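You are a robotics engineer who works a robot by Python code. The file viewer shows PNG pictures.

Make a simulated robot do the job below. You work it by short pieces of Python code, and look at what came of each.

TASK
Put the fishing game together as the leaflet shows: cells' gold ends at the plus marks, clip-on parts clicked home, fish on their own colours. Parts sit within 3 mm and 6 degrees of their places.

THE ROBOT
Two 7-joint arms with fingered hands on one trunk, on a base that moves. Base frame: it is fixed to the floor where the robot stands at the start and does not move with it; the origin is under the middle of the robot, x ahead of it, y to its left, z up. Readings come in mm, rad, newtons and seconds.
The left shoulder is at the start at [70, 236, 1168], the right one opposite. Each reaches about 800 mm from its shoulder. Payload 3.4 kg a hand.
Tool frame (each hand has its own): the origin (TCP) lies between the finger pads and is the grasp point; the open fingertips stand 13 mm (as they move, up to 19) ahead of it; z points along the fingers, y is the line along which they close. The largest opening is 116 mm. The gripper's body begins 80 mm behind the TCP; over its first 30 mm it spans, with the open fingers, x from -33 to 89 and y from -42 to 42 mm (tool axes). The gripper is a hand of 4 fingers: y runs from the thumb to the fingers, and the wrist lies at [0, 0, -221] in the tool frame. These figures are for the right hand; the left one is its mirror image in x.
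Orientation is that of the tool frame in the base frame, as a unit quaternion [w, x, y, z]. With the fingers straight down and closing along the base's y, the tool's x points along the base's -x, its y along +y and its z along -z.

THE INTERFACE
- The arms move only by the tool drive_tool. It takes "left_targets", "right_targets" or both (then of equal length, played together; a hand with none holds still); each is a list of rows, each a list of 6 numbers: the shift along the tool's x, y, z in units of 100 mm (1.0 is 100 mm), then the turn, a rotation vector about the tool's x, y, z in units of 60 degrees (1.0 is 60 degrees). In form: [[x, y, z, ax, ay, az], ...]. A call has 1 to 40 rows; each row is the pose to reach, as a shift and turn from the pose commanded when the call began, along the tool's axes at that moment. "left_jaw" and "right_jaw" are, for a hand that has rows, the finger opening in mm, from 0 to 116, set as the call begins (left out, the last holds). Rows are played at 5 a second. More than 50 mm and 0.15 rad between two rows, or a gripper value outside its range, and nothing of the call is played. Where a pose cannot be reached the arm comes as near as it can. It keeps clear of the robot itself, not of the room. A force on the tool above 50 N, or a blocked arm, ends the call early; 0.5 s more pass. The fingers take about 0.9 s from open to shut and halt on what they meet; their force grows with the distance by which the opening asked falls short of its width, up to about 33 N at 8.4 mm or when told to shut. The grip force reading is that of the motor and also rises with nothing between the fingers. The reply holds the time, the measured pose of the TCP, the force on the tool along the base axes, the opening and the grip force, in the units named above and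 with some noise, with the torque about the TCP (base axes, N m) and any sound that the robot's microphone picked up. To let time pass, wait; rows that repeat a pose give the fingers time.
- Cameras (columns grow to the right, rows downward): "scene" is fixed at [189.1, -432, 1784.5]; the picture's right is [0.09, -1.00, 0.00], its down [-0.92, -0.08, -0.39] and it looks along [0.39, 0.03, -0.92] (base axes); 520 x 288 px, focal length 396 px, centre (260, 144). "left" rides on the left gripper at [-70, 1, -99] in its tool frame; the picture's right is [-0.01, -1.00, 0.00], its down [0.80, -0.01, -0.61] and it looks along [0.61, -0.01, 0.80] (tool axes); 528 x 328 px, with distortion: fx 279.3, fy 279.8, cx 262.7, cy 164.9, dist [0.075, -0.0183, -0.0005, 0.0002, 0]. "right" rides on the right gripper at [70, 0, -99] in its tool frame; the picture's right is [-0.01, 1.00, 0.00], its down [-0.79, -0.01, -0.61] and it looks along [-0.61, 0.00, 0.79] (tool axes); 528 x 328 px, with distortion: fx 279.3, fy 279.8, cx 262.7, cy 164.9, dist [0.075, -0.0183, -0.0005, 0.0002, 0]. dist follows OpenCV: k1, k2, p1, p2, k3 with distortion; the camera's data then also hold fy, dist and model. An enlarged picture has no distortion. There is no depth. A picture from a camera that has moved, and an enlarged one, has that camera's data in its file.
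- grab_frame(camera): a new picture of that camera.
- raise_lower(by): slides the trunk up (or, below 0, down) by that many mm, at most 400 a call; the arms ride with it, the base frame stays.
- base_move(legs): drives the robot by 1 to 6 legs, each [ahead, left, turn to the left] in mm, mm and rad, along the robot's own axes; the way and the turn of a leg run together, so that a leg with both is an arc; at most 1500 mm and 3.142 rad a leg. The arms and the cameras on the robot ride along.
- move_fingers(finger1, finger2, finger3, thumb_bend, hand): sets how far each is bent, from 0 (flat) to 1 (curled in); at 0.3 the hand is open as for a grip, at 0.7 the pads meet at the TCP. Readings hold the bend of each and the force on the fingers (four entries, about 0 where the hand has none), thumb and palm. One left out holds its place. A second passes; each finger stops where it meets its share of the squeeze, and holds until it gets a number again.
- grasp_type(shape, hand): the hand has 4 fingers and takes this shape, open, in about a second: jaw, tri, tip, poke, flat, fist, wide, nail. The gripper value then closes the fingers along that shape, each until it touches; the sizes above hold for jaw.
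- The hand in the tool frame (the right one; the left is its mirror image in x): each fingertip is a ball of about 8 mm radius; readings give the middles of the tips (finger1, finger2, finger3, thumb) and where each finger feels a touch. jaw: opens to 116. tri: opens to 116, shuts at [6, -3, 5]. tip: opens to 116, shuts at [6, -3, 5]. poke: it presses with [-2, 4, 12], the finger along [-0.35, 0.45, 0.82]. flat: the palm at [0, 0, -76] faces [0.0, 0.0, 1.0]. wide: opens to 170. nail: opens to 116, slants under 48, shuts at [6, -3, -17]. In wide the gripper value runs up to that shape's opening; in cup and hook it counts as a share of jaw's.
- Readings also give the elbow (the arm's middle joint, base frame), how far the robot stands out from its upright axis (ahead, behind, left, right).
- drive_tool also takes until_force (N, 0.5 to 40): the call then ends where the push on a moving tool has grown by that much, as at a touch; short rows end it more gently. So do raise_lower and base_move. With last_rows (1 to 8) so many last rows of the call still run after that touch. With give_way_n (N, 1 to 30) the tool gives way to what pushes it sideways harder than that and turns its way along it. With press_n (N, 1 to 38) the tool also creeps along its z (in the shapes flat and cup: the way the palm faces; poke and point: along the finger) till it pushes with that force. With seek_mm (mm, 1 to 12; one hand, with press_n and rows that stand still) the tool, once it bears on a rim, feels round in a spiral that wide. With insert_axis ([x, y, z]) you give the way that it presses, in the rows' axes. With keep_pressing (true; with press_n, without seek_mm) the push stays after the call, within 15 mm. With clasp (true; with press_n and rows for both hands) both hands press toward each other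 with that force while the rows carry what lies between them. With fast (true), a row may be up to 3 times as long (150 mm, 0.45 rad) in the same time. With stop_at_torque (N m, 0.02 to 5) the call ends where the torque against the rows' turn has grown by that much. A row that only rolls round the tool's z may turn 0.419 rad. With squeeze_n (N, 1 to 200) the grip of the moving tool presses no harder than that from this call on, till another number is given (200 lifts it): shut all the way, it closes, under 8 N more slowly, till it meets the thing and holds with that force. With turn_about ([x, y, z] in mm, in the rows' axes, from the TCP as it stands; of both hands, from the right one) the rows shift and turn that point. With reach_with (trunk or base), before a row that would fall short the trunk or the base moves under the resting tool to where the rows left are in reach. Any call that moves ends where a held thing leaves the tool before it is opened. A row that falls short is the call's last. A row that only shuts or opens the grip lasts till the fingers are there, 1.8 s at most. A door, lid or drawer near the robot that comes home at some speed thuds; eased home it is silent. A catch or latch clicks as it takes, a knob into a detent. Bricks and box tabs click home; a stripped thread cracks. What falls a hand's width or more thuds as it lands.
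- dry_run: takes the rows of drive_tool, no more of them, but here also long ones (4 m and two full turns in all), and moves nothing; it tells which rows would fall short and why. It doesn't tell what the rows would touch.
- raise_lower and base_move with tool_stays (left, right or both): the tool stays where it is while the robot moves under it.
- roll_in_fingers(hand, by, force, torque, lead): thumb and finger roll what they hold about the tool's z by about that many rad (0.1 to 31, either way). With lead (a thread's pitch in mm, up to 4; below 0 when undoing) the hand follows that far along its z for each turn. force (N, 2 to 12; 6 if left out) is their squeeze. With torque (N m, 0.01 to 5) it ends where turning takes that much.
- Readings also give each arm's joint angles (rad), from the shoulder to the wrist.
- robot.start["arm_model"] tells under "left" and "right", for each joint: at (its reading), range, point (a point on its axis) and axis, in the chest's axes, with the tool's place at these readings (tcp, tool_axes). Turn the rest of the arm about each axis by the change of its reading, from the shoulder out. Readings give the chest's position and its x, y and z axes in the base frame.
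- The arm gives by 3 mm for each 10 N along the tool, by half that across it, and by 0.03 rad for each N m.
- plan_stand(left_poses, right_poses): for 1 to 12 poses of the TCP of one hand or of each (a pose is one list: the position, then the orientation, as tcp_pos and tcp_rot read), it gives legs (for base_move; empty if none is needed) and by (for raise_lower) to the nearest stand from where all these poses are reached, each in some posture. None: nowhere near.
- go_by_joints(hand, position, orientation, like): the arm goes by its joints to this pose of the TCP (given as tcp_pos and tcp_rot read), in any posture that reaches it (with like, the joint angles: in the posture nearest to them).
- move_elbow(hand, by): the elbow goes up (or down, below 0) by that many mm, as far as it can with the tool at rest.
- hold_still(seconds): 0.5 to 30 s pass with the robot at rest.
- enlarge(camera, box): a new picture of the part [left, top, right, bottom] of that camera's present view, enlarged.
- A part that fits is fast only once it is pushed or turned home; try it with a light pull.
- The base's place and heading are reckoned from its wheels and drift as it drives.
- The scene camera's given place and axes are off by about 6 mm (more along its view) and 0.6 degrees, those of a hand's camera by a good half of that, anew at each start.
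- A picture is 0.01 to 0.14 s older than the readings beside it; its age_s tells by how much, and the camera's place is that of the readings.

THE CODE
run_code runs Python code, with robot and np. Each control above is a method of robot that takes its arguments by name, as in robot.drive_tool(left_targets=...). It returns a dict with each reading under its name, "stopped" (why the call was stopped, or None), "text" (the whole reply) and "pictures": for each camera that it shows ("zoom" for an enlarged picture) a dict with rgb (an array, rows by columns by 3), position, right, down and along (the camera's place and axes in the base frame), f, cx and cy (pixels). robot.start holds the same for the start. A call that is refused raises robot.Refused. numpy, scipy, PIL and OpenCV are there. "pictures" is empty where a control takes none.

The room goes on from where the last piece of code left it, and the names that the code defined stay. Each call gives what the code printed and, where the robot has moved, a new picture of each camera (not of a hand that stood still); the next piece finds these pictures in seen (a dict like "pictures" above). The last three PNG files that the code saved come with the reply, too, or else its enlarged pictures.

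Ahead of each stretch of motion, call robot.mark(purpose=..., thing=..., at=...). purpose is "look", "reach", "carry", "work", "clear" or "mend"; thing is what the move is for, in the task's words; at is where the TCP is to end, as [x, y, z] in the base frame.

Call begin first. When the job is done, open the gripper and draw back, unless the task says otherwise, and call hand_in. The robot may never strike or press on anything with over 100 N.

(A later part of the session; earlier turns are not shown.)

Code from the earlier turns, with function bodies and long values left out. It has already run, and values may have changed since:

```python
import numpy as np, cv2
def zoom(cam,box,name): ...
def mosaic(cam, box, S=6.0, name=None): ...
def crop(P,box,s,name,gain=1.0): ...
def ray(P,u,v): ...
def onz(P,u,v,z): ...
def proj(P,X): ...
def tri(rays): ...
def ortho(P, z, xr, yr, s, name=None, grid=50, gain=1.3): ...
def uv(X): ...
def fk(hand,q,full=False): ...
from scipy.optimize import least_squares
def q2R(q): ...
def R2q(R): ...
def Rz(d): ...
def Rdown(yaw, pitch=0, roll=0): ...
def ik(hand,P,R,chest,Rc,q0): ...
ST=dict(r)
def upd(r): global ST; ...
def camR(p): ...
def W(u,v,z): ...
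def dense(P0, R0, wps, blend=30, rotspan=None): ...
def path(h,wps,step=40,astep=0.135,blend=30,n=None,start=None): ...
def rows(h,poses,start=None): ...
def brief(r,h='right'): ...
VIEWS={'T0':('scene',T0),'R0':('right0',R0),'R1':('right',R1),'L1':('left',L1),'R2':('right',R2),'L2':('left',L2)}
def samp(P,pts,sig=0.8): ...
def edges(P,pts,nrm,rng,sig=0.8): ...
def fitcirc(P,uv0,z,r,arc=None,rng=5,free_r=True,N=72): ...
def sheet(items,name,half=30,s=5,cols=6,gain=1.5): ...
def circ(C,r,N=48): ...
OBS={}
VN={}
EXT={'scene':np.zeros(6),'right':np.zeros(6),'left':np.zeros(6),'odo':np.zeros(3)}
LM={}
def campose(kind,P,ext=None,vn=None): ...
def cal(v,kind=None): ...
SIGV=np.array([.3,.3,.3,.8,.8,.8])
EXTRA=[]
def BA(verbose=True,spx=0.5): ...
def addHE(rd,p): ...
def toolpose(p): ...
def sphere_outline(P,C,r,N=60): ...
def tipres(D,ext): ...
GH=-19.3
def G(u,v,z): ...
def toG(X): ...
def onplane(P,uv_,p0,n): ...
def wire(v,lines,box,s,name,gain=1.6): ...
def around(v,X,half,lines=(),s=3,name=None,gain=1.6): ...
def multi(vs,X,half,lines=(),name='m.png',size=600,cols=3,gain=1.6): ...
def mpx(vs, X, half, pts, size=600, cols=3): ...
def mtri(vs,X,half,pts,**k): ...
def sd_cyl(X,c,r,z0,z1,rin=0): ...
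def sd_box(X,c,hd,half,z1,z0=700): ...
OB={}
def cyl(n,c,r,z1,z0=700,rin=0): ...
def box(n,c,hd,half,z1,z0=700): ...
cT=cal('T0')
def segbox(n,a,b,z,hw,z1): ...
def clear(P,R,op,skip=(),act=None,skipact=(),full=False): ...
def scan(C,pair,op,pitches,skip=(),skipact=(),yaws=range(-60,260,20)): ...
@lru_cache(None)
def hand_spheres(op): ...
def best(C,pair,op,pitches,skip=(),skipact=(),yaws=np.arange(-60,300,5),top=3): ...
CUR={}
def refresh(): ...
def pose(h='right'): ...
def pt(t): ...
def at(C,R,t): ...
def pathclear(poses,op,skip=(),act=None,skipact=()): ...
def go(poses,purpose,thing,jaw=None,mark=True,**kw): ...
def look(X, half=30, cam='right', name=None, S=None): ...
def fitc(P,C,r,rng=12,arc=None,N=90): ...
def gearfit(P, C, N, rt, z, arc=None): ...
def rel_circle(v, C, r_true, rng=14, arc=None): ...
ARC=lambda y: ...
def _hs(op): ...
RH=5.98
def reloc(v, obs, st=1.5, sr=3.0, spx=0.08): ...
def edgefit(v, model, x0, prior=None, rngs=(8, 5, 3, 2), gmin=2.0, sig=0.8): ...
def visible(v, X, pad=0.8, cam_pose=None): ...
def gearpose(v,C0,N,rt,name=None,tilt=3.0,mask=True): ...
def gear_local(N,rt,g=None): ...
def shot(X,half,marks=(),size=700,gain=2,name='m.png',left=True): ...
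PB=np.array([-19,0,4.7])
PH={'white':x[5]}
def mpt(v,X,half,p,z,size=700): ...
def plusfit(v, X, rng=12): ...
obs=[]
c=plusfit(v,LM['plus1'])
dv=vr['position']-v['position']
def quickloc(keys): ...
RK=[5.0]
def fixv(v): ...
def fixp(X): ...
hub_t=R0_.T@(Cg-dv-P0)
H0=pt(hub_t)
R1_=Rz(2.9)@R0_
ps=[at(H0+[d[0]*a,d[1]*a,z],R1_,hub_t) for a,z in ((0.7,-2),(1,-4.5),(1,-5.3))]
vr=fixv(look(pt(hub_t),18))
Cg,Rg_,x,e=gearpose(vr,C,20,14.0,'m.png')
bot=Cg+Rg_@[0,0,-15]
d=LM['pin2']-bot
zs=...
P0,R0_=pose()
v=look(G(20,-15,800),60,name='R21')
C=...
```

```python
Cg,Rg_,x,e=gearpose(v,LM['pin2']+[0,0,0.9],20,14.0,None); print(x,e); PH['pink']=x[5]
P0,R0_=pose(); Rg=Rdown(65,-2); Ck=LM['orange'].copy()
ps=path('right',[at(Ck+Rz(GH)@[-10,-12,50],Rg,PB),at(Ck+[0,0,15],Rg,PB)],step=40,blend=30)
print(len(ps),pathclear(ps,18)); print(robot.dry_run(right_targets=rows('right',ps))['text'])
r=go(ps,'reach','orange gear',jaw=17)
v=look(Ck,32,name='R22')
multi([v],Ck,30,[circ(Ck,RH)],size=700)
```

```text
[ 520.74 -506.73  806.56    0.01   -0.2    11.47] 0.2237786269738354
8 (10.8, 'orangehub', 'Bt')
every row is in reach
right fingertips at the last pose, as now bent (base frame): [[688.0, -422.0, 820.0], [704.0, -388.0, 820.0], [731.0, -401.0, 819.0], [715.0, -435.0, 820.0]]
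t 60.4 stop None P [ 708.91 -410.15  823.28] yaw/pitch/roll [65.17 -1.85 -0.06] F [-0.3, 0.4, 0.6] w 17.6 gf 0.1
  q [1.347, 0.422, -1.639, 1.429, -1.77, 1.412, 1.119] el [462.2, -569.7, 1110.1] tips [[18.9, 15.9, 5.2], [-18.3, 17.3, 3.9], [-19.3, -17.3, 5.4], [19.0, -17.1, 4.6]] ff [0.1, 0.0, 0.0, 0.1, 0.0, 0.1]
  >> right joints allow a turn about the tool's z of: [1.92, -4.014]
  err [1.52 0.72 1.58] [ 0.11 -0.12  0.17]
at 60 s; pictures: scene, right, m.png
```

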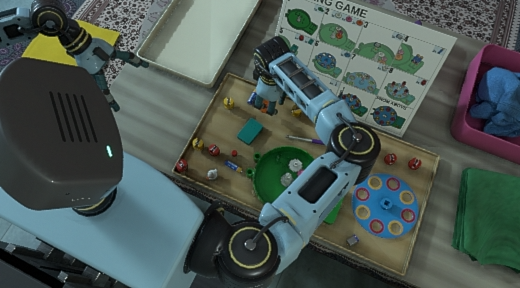

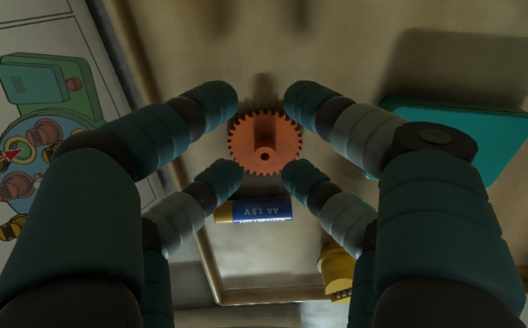

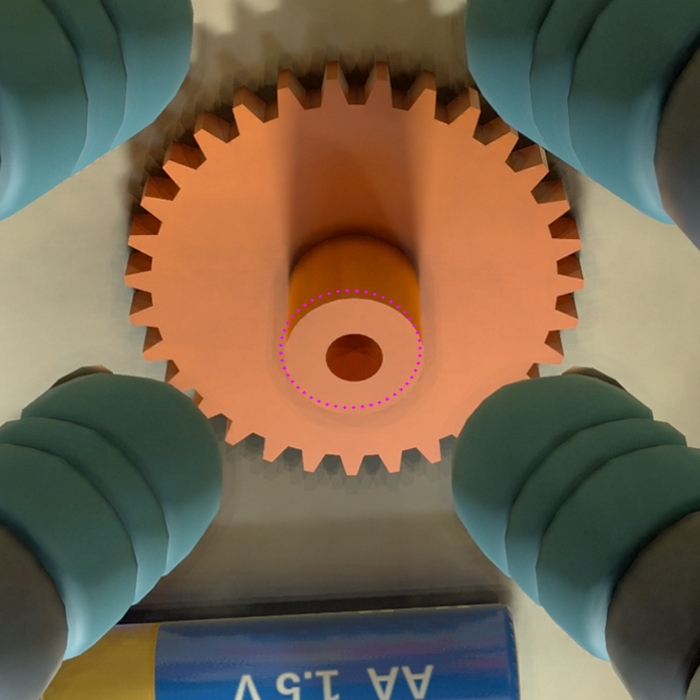

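```python
C0=mpt(v,Ck,30,(354,357),801.3); C0,r_,e=fitc(v,C0,2.46,rng=5)
Cw,Rg_,x,e=gearpose(v,C0,31,21.0,None,tilt=0.01); print(x,e); print(rel_circle(v,C0,RH,rng=5))
P0,R0_=pose(); d=Cw-[0,0,2.1]-pt(PB); print(d)
ps=[(P0+d*np.array([a,a,b]),R0_) for a,b in ((0.7,0.3),(1,0.62),(1,0.85),(1,0.96),(1,1))]
r=go(ps,'reach','orange gear')
v=look(Cw,24,name='R23'); C1,r_,e=fitc(v,pt(PB)+[0,0,1.7],2.46,rng=16); C1,_,x,e=gearpose(v,C1,31,21.0,'m.png',tilt=0.01); print(x,e,'rel',C1-pt(PB))
```

```text
[ 715.49 -392.73  800.91    0.04   -0.17    6.29] 0.21068812400704354
(array([ 715.41, -392.9 ,  801.16]), np.float64(0.17944308306534035), array([ 715.37, -392.98,  801.3 ]))
[ -1.33   0.32 -19.16]
t 61.9 stop None P [ 708.17 -410.08  803.73] yaw/pitch/roll [65.18 -1.98 -0.11] F [-0.3, -1.3, 0.3] w 17.6 gf 0.0
  q [1.318, 0.412, -1.655, 1.405, -1.792, 1.379, 1.114] el [463.4, -566.2, 1097.4] tips [[18.9, 15.9, 5.2], [-18.3, 17.3, 3.9], [-19.3, -17.3, 5.4], [19.0, -17.1, 4.6]] ff [0.0, 0.0, 0.1, 0.1, 0.0, 0.0]
  >> right joints allow a turn about the tool's z of: [1.92, -4.014]
  err [ 0.6  -0.26 -0.39] [-0.14  0.01  0.02]
[ 715.47 -392.74  799.66    0.02   -0.14    6.29] 0.19522688950920783 rel [-0.61  0.26  1.28]
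at 62 s; pictures: scene, right, m.png
```

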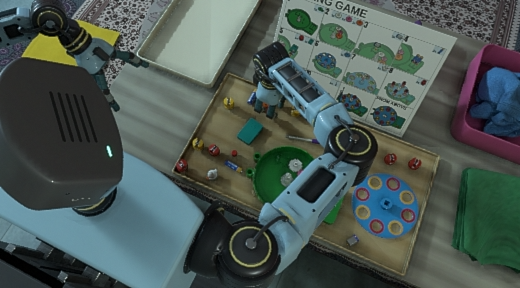

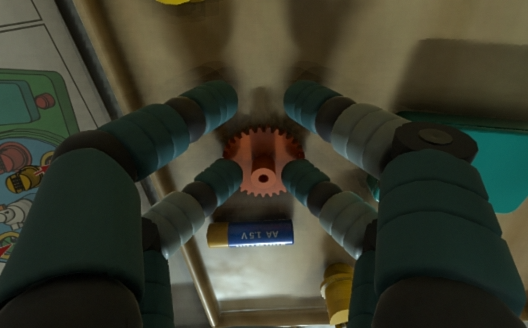

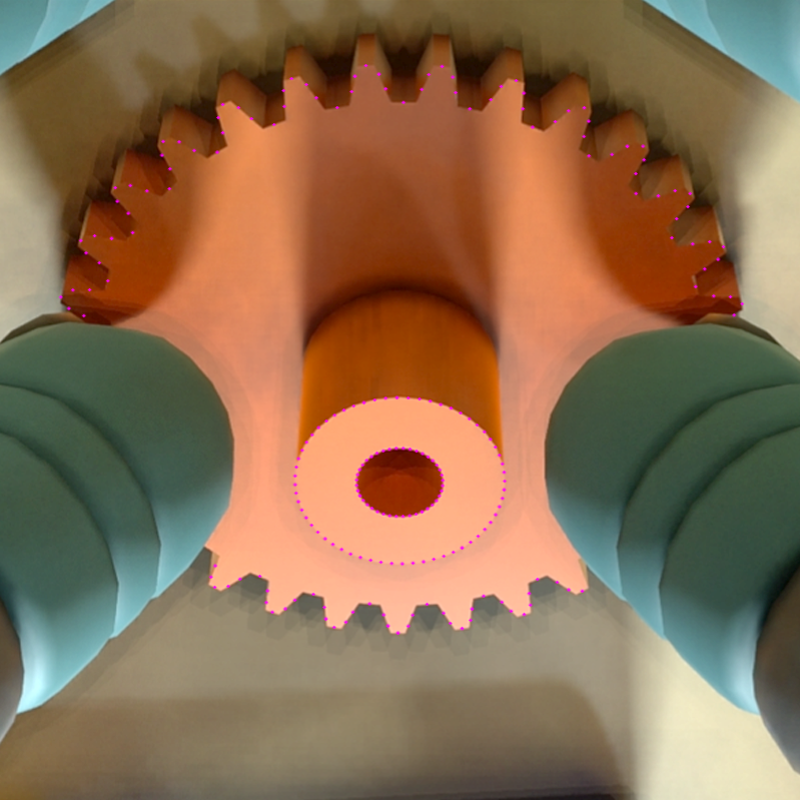

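```python
P0,R0_=pose(); d=C1-[0,0,2.0]-pt(PB)
r=go([(P0+d,R0_)]*6,'reach','orange gear',jaw=0,squeeze_n=5)
v=look(Cw,24,name='R24'); C1,r_,e=fitc(v,pt(PB)+[0,0,1.7],2.46,rng=16); C1,_,x,e=gearpose(v,C1,31,21.0,'m.png'); print(x,e,'rel',C1-pt(PB))
ff=ST['right_finger forces']
if min(ff[1],ff[2])>3 and (C1-pt(PB))[2]>1.2:
    P0,R0_=pose(); hub_t=R0_.T@(C1-P0)
    r=go([(P0+[0,0,z],R0_) for z in (2,7,10)],'carry','orange gear')
    v=look(pt(hub_t),24,name='R25'); C1,r_,e=fitc(v,pt(hub_t),2.46,rng=8); C1,_,x,e=gearpose(v,C1,31,21.0,'m.png'); print(x,e,'rel',C1-pt(PB))
```

```text
t 63.9 stop None P [ 707.77 -410.09  804.72] yaw/pitch/roll [65.19 -1.73 -0.13] F [0.1, -0.5, 1.4] w 2.6 gf 4.7
  q [1.316, 0.417, -1.656, 1.41, -1.794, 1.377, 1.115] el [463.4, -566.2, 1097.4] tips [[18.5, 6.5, 3.1], [-18.8, 12.2, 4.7], [-18.3, -9.9, 4.6], [19.0, -7.3, 4.1]] ff [0.1, 5.7, 5.8, 0.1, 0.0, 0.0]
  >> right_touch: [-, [-20.2, 7.9, 6.3], [-21.4, -5.7, 5.8], -]
  >> right joints allow a turn about the tool's z of: [1.92, -4.014]
  err [ 0.21 -0.27  1.71] [ 0.22 -0.12  0.  ]
[ 714.87 -392.29  801.52    0.16   -0.25    7.3 ] 0.15797669983506374 rel [-0.82  0.69  2.07]
t 64.9 stop None P [ 705.91 -411.13  813.35] yaw/pitch/roll [65.21 -1.97 -0.08] F [-1.2, -0.7, 0.9] w 2.6 gf 5.4
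  q [1.33, 0.422, -1.648, 1.424, -1.785, 1.396, 1.119] el [462.2, -570.5, 1104.7] tips [[18.5, 6.5, 3.1], [-18.8, 12.2, 4.7], [-18.3, -9.9, 4.6], [19.0, -7.3, 4.1]] ff [0.0, 4.9, 4.8, 0.1, 0.0, 0.0]
  >> right_touch: [-, [-18.9, 7.6, 5.1], [-19.9, -5.0, 4.8], -]
  >> right joints allow a turn about the tool's z of: [1.92, -4.014]
  err [-1.87 -1.04 -1.38] [-0.2   0.14  0.02]
[ 712.98 -393.27  809.98   -1.14   -0.07   10.02] 0.20016238333600556 rel [-0.83  0.77  1.99]
at 65 s; pictures: scene, right, m.png
```

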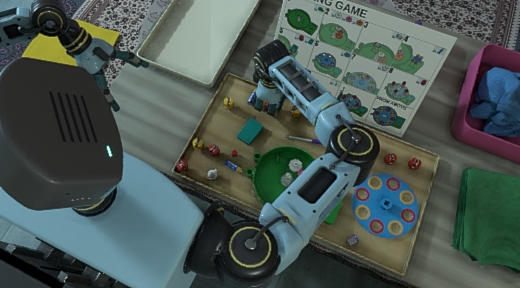

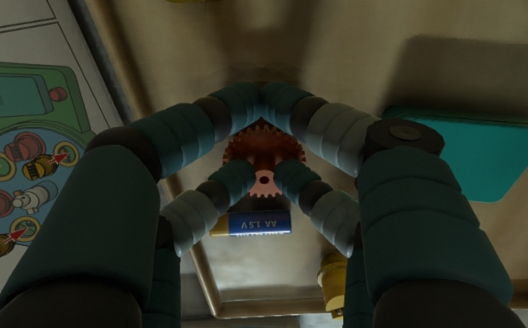

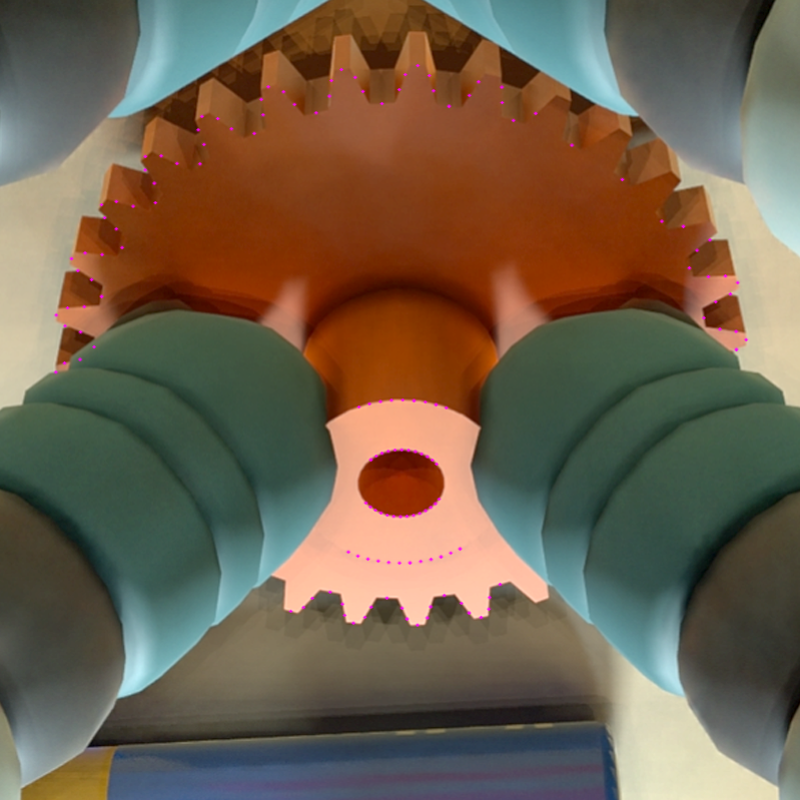

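```python
P0,R0_=pose(); hub_t=R0_.T@(C1-P0)
for k in ('orange','orangehub'): OB.pop(k,None)
vv=cal('R1'); cs,_,xs,es=gearpose(vv,G(0,0,805.7),26,18.0,None,tilt=0.01,mask=False); print('spindle gear',xs,es)
Rp=Rdown(121,-2.5); tgt=LM['pin3']+[0,0,22]
ps=path('right',[(P0+[-6,-4,42],R0_),at(G(40,-42,868),Rdown(112,-2.5),hub_t),at(tgt+[0,0,24],Rp,hub_t),at(tgt,Rp,hub_t)],step=36,blend=[24,22,14])
gx=np.array([toG(P+R@hub_t) for P,R in ps]); print(len(ps),pathclear(ps,(0,8)),gx.round(0).tolist())
```

```text
spindle gear [ 502.99 -464.85  798.67    0.      0.      6.93] 0.5768793625469147
11 (6.2, 'spin2', 'Bf') [[174.0, 138.0, 827.0], [164.0, 124.0, 851.0], [144.0, 99.0, 855.0], [123.0, 72.0, 858.0], [103.0, 44.0, 860.0], [82.0, 17.0, 863.0], [62.0, -11.0, 865.0], [40.0, -36.0, 866.0], [11.0, -38.0, 855.0], [0.0, -36.0, 837.0], [0.0, -36.0, 827.0]]
at 65 s; pictures: none, as the robot has not moved
```

```python
r=go(ps,'carry','orange gear')
R26=mosaic('right',[130,20,420,300],4.5,'m.png'); VIEWS['R26']=('right',R26); v=cal('R26')
print({k:proj(v,LM[k]).round(0).tolist() for k in ('pin1','pin2','pin3','spin','plus1','plus2','hold1','hold2')})
```

```text
t 67.6 stop None P [ 498.94 -517.63  828.67] yaw/pitch/roll [120.93  -2.73  -0.06] F [0.0, -0.7, -0.2] w 2.6 gf 4.7
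  q [1.326, 1.304, -1.756, 2.307, -1.96, 1.314, 0.18] el [251.4, -675.0, 1137.9] tips [[18.5, 6.5, 3.1], [-18.8, 12.2, 4.7], [-18.3, -9.9, 4.6], [19.0, -7.3, 4.1]] ff [0.0, 4.7, 4.6, 0.0, 0.1, 0.0]
  >> right_touch: [-, [-18.2, 6.8, 5.4], [-20.1, -5.6, 5.4], -]
  >> right joints allow a turn about the tool's z of: [2.793, -3.142]
  err [-0.42  0.05 -1.66] [-0.16 -0.17 -0.06]
{'pin1': [107.0, 492.0], 'pin2': [367.0, 449.0], 'pin3': [602.0, 614.0], 'spin': [326.0, 1031.0], 'plus1': [1089.0, -19.0], 'plus2': [1280.0, -172.0], 'hold1': [-215.0, 1040.0], 'hold2': [63.0, 1192.0]}
at 68 s; pictures: scene, right, m.png
```

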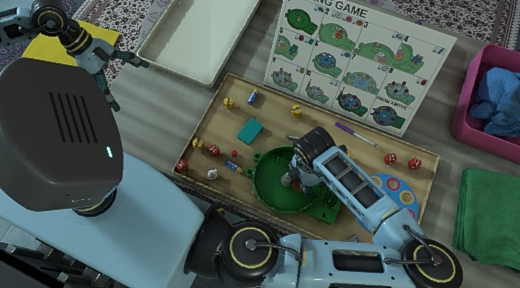

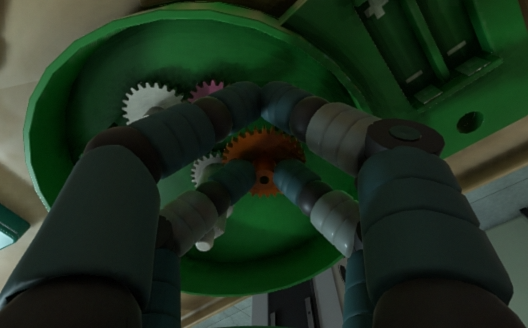

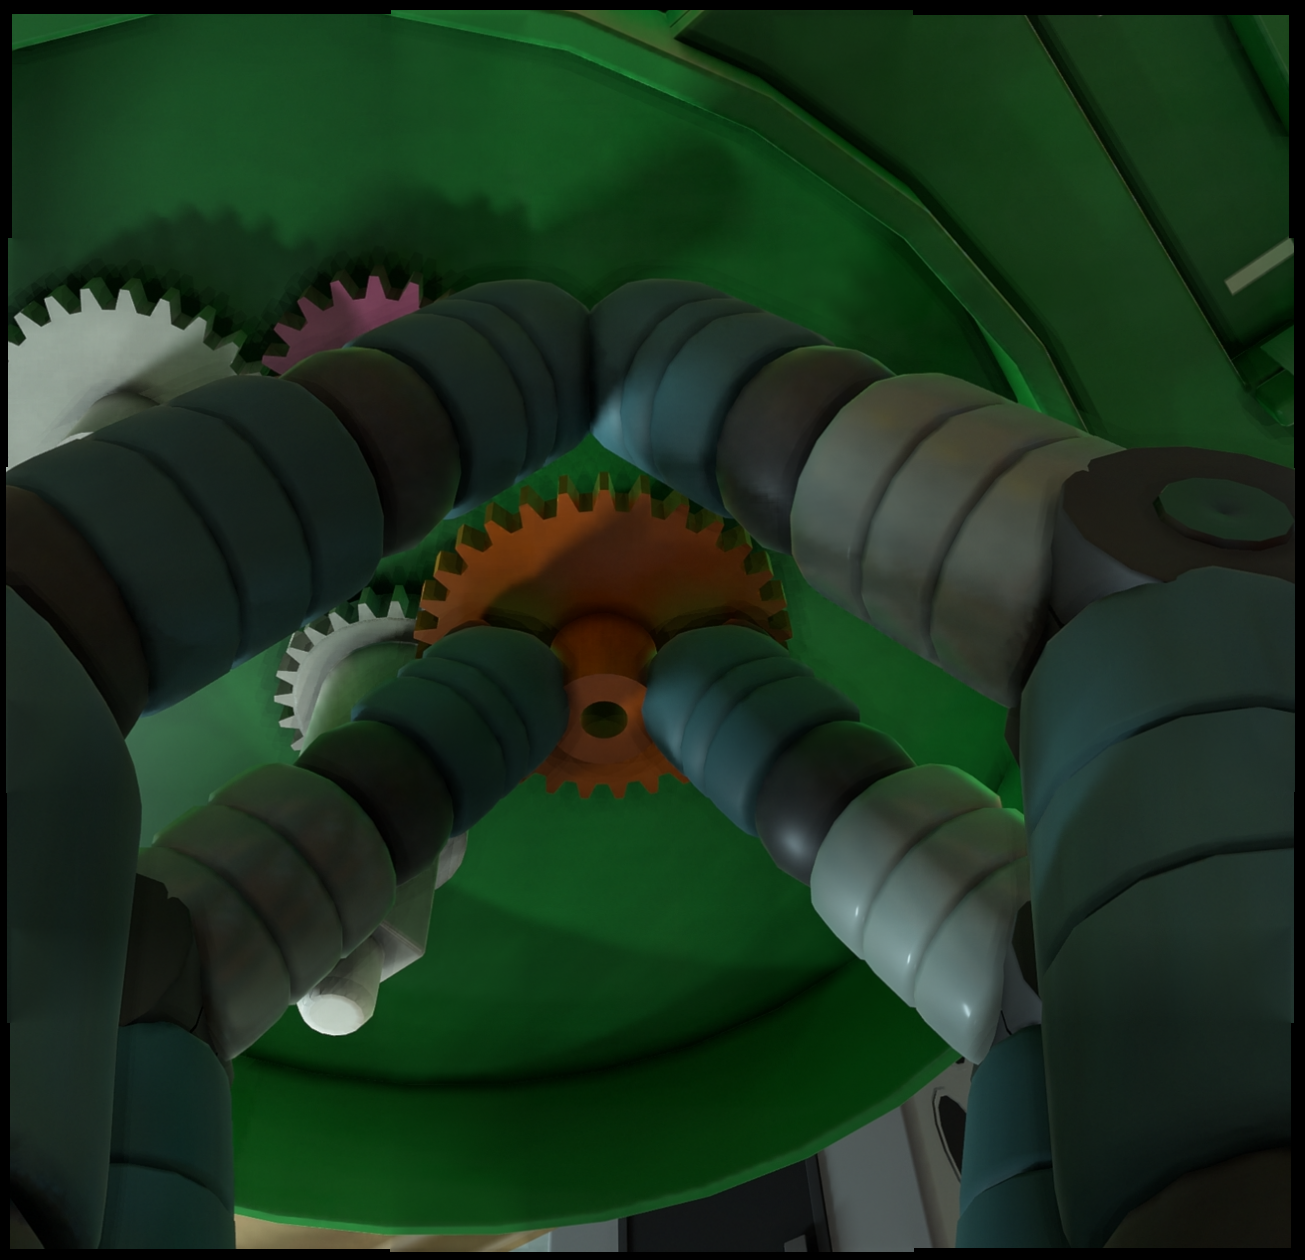

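```python
R26=mosaic('right',[170,0,500,270],5); VIEWS['R26']=('right',R26); v=cal('R26')
items=[]
K0=onz(cT,955,901,806); 
def bestcirc(v,C0,rr,span=4,st=0.6,din=0.7):
    bestc=None
    for dx in np.arange(-span,span+.1,st):
        for dy in np.arange(-span,span+.1,st):
            Cc=C0+[dx,dy,0]; a=samp(v,proj(v,circ(Cc,rr-din,24))[None],1.2)[0]; b=samp(v,proj(v,circ(Cc,rr+din,24))[None],1.2)[0]
            sc=np.median(np.linalg.norm(a-b,axis=1))
            if bestc is None or sc>bestc[0]: bestc=(sc,Cc)
    return bestc[1]
for n in ('T0','R20','R26'):
    vv=cal(n); C,r_,e=fitc(vv,bestcirc(vv,K0,5.6),5.6,rng=6); print(n,toG(C),r_,e); OBS[('khole',n)]=proj(vv,C); items.append(('kh'+n,vv,proj(vv,C),proj(vv,circ(C,r_))))
for k in ('min1','min2'):
    c=plusfit(v,LM[k]); OBS[(k,'R26')]=c; items.append((k,v,c))
C,r_,e=fitc(v,bestcirc(v,LM['spin'],3.05,din=0.5),3.05,rng=6); OBS[('spin','R26')]=proj(v,C); items.append(('spin',v,proj(v,C),proj(v,circ(C,r_,24))))
sheet(items,'s.png',half=80,s=3,cols=3,gain=2.5)
```

```text
T0 [ -48.5  -120.99  806.  ] 5.394430281385428 0.17936189087543747
R20 [ -47.6  -120.78  806.  ] 5.8797355627644485 0.3244768088267034
R26 [ -46.72 -121.84  806.  ] 5.566757658631875 0.581319478057314
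at 68 s; pictures: s.png
```

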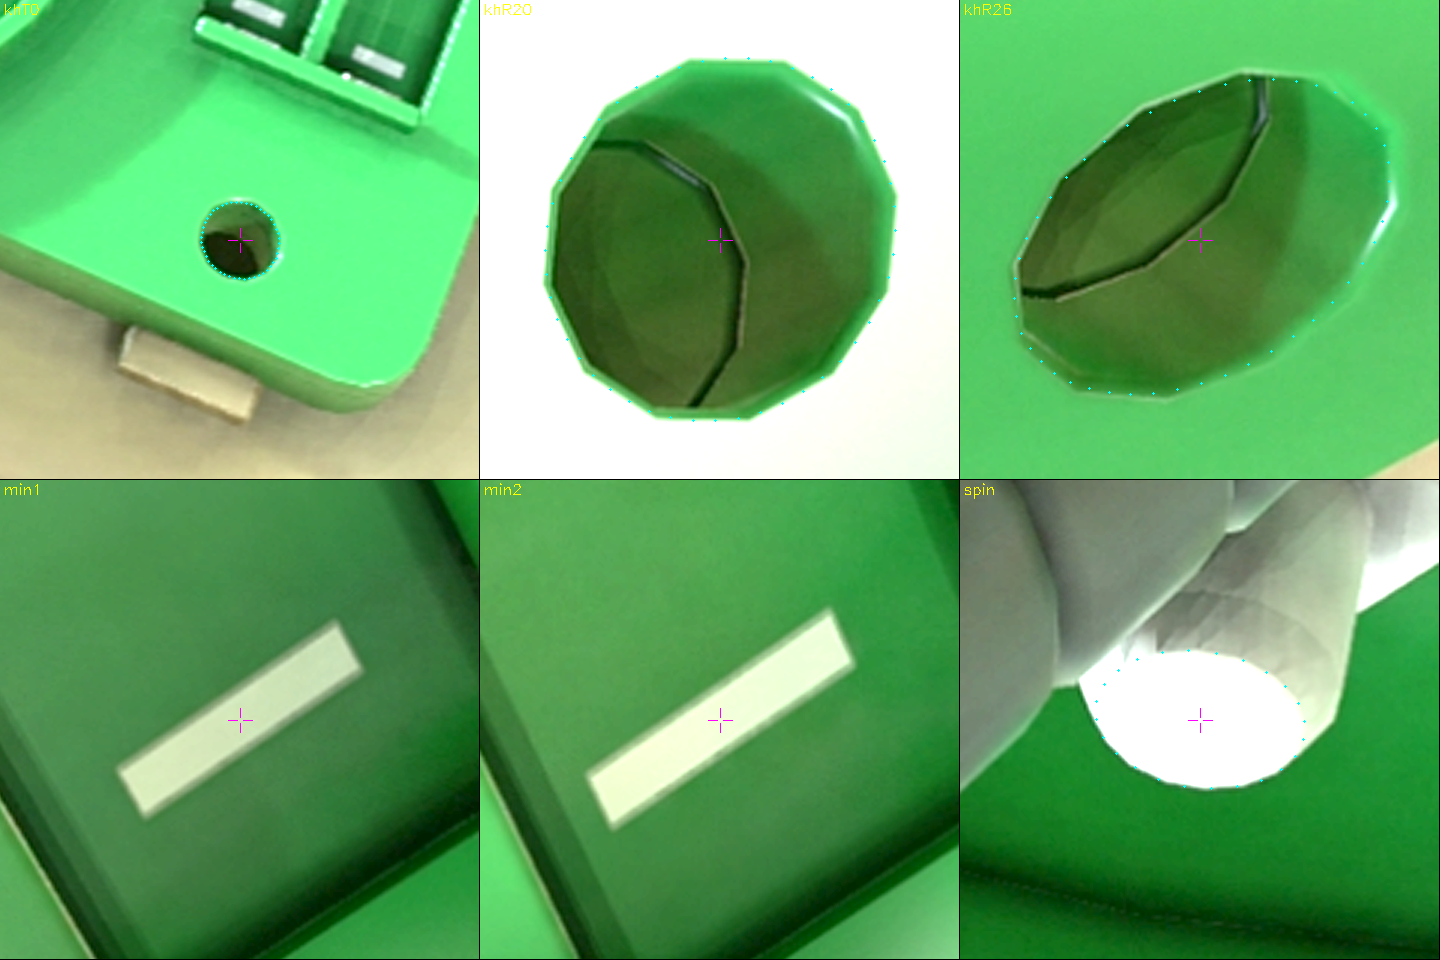

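```python
for n in ('R3','R4'): OBS.pop(('white',n),None)
def BA2(verbose=()):
    names=sorted({k for k,v in OBS}); vs=sorted({v for k,v in OBS})
    names=[k for k in names if sum(1 for (a,b) in OBS if a==k)>=2]
    for k in names:
        if k not in LM: LM[k]=tri([ray(cal(v),*OBS[(k,v)]) for v in vs if (k,v) in OBS])[0]
    nv=len(vs); byv={v:[(i,OBS[(k,v)]) for i,k in enumerate(names) if (k,v) in OBS] for v in vs}
    sig=np.array([SIGV if v in ('T0','R0','R1','R2','L1','L2') else [1,1,1,2.5,2.5,2.5] for v in vs])
    x0=np.r_[np.concatenate([VN.get(v,np.zeros(6)) for v in vs]),np.concatenate([LM[k] for k in names])]
    def res(x):
        vn=x[:6*nv].reshape(-1,6); X=x[6*nv:].reshape(-1,3); out=[]
        for j,v in enumerate(vs):
            if not byv[v]: continue
            kind,P=VIEWS[v]; C,R=campose(kind,P,EXT,vn[j]); d=(X[[i for i,_ in byv[v]]]-C)@R
            sg=np.maximum(0.5,0.07*P['f']/d[:,2:3])
            out.append(((np.array([P['cx'],P['cy']])+P['f']*d[:,:2]/d[:,2:3]-np.array([o for _,o in byv[v]]))/sg).ravel())
        D=dict(zip(names,X)); out+=[(vn/sig).ravel(),EXTRA[0](D,EXT),np.array([D[k][2]-D['plus1'][2] for k in ('plus2','min1','min2')])/0.1]
        return np.concatenate(out)
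    so=least_squares(res,x0,x_scale='jac',max_nfev=20); VN.update(dict(zip(vs,so.x[:6*nv].reshape(-1,6)))); old=dict(LM); LM.update(dict(zip(names,so.x[6*nv:].reshape(-1,3))))
    print('cost',round(2*so.cost,1),'dof',len(so.fun)-len(x0))
    for k in verbose: print(k,toG(LM[k]),LM[k]-old[k])
BA2(('spin','pin1','pin2','pin3','plus1','plus2','min1','min2','khole','hold1','hold2'))
vr=cal('R26'); dv=vr['position']-v['position']; print(VN['R26'],dv)
C,r_,e=fitc(vr,pt(hub_t)+dv,2.46,rng=8)
Cg,Rg_,x,e=gearpose(vr,C,31,21.0,'m.png'); print(x,e)
bot=Cg+Rg_@[0,0,-15]; d=LM['pin3']-bot; print('pin-bottom',d); P0,R0_=pose(); print('hub in tool',R0_.T@(Cg-dv-P0),hub_t)
```

```text
cost 49.7 dof 113
spin [  0.     0.   846.16] [-0.02 -0.1  -0.19]
pin1 [ 47.47  -4.26 804.56] [ 0.03 -0.1  -0.24]
pin2 [ 32.54 -30.22 804.54] [-0.03 -0.15 -0.23]
pin3 [  0.21 -36.02 804.53] [ 0.07 -0.09 -0.26]
plus1 [  21.55 -111.98  799.23] [ 0.05 -0.14 -0.36]
plus2 [  21.64 -130.08  799.27] [ 0.04 -0.2  -0.39]
min1 [ -14.88 -112.05  799.23] [ 0.11 -0.15 -0.59]
min2 [ -14.83 -130.03  799.18] [ 0.03 -0.2  -0.12]
khole [ -48.45 -120.88  805.91] [-0.1   0.65  1.26]
hold1 [ 23.67  96.36 812.91] [ 0.02 -0.06 -0.18]
hold2 [-24.15  96.33 812.85] [ 0.02 -0.07 -0.21]
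[-0.47  1.27 -0.05 -1.53  0.18  2.17] [-0.12  1.11  0.76]
[ 488.09 -500.67  826.09   -0.82   -1.28    9.88] 0.20961348545115066
pin-bottom [ 0.22 -1.02 -6.57]
hub in tool [-19.25   1.06   2.42] [-19.29   1.08   2.7 ]
at 68 s; pictures: m.png
```

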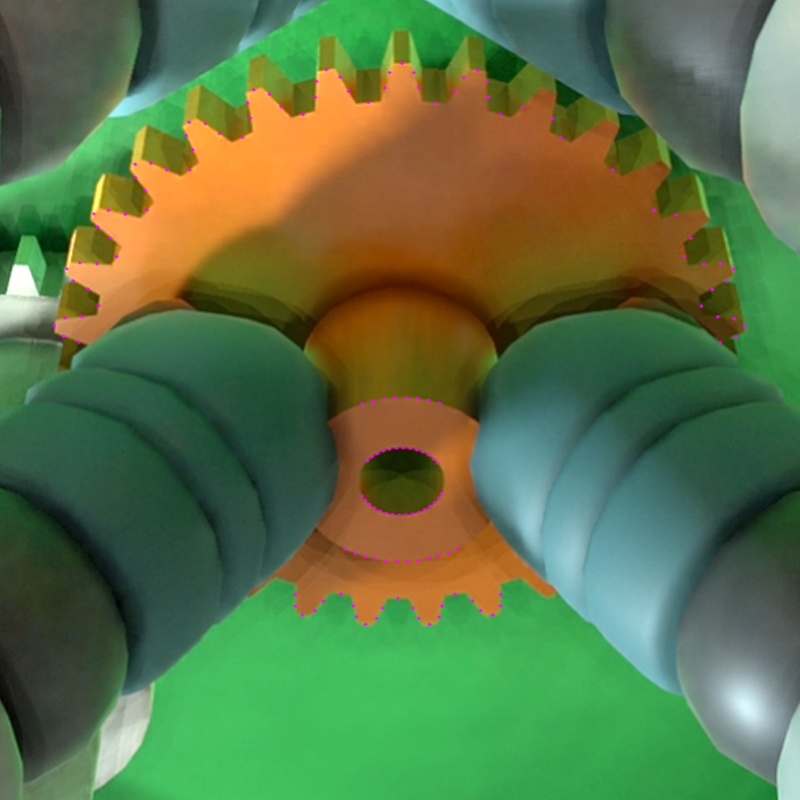

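```python
hub_t=R0_.T@(Cg-dv-P0); H0=pt(hub_t); R1_=Rz(-2)@R0_; zs=d[2]-10.3
ps=[at(H0+[d[0]*a,d[1]*a,z],R1_,hub_t) for a,z in ((0.8,-1.2),(1,-3.5),(1,-6),(1,-9),(1,-12.5),(1,zs+1),(1,zs))]
print(clear(ps[-1][0]+dv,R1_,(0,8),('pin3',),full=True),clear(ps[-1][0]+dv,R1_,13,('pin3',),full=True))
r=go(ps,'carry','orange gear',until_force=4)
v=look(pt(hub_t),24); C1,r_,e=fitc(v,pt(hub_t),2.46,rng=8); C1,_,x,e=gearpose(v,C1,31,21.0,None); print(x,e)
vs=shot(LM['pin3'],30)
```

```text
[(3.2, 'wall', 'At'), (4.1, 'spin1', 'Bf'), (4.6, 'deck', 'At'), (5.3, 'spin2', 'Bf')] [(0.1, 'wall', 'At'), (0.2, 'deck', 'At'), (3.9, 'spin1', 'Bf'), (5.6, 'Ppink', 'Bt')]
t 69.4 stop None P [ 499.69 -518.61  813.48] yaw/pitch/roll [118.76  -2.81  -0.08] F [-0.3, -0.5, 0.0] w 2.6 gf 5.2
  q [1.292, 1.286, -1.768, 2.276, -1.995, 1.285, 0.218] el [260.4, -675.2, 1133.4] tips [[18.5, 6.5, 3.1], [-18.8, 12.2, 4.7], [-18.3, -9.9, 4.6], [19.0, -7.3, 4.1]] ff [0.0, 4.8, 4.6, 0.0, 0.0, 0.0]
  >> right_touch: [-, [-19.2, 7.7, 5.1], [-20.0, -4.8, 5.5], -]
  >> right joints allow a turn about the tool's z of: [2.793, -3.142]
  err [1.09 0.4  1.68] [-0.06 -0.05 -0.17]
[ 489.58 -502.53  809.92   -1.16   -1.5     8.49] 0.17734356547894303
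at 69 s; pictures: scene, right, m.png
```

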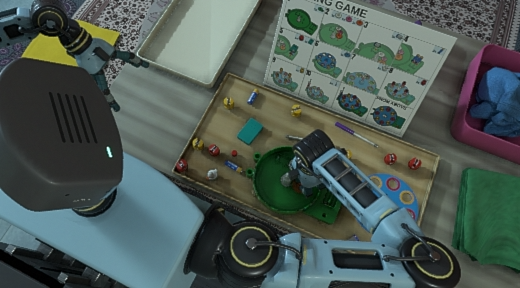

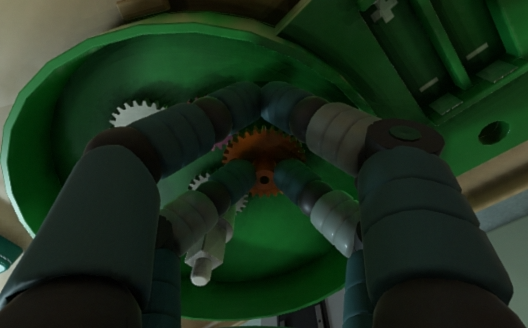

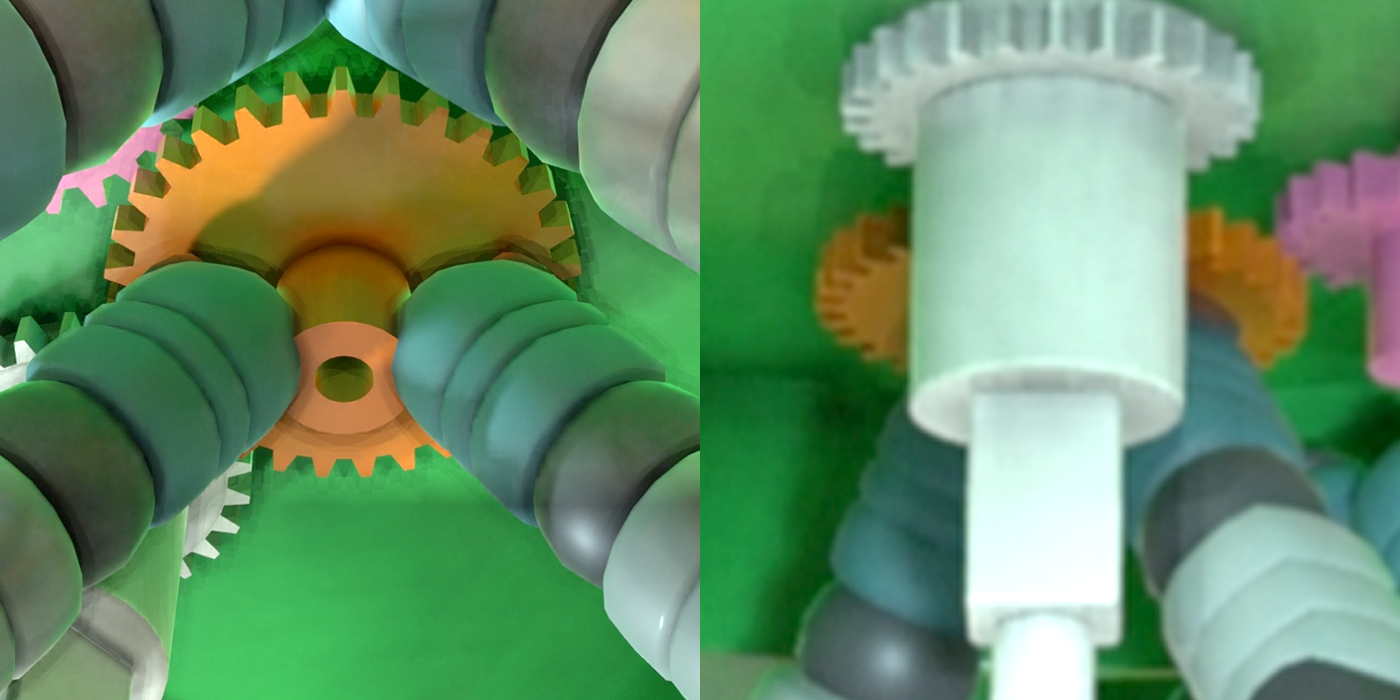

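```python
P0,R0_=pose()
r=go([(P0+[0,0,z],R0_) for z in (0,3,14,32,47,54)],'clear','orange gear',jaw=13)
v=look(G(15,-25,800),55,name='R27'); vl=look(G(20,-20,800),45,'left')
multi([v,vl],G(18,-22,800),48,[circ(LM['pin3']+[0,0,1.1],RH)],size=800,gain=2)
M0=onz(cT,1123,1055,795); print(toG(M0))
multi(['T0','R0','L1','L2'],M0,24,[],size=600,cols=2,name='m2.png',gain=1.6)
```

```text
t 71.7 stop None P [ 499.33 -518.02  867.63] yaw/pitch/roll [118.81  -2.68  -0.21] F [0.2, 0.4, 0.6] w 11.9 gf 0.1
  q [1.375, 1.34, -1.672, 2.353, -1.861, 1.403, 0.194] el [247.2, -678.1, 1146.1] tips [[18.9, 14.0, 4.8], [-19.1, 15.1, 4.5], [-19.0, -13.8, 5.4], [19.7, -13.5, 4.8]] ff [0.0, 0.0, 0.1, 0.0, 0.0, 0.0]
  >> right joints allow a turn about the tool's z of: [2.793, -3.142]
  err [-0.36  0.59  0.15] [ 0.18 -0.05  0.05]
[ -76.73 -207.01  795.  ]
at 72 s; pictures: scene, right, m.png, m2.png
```

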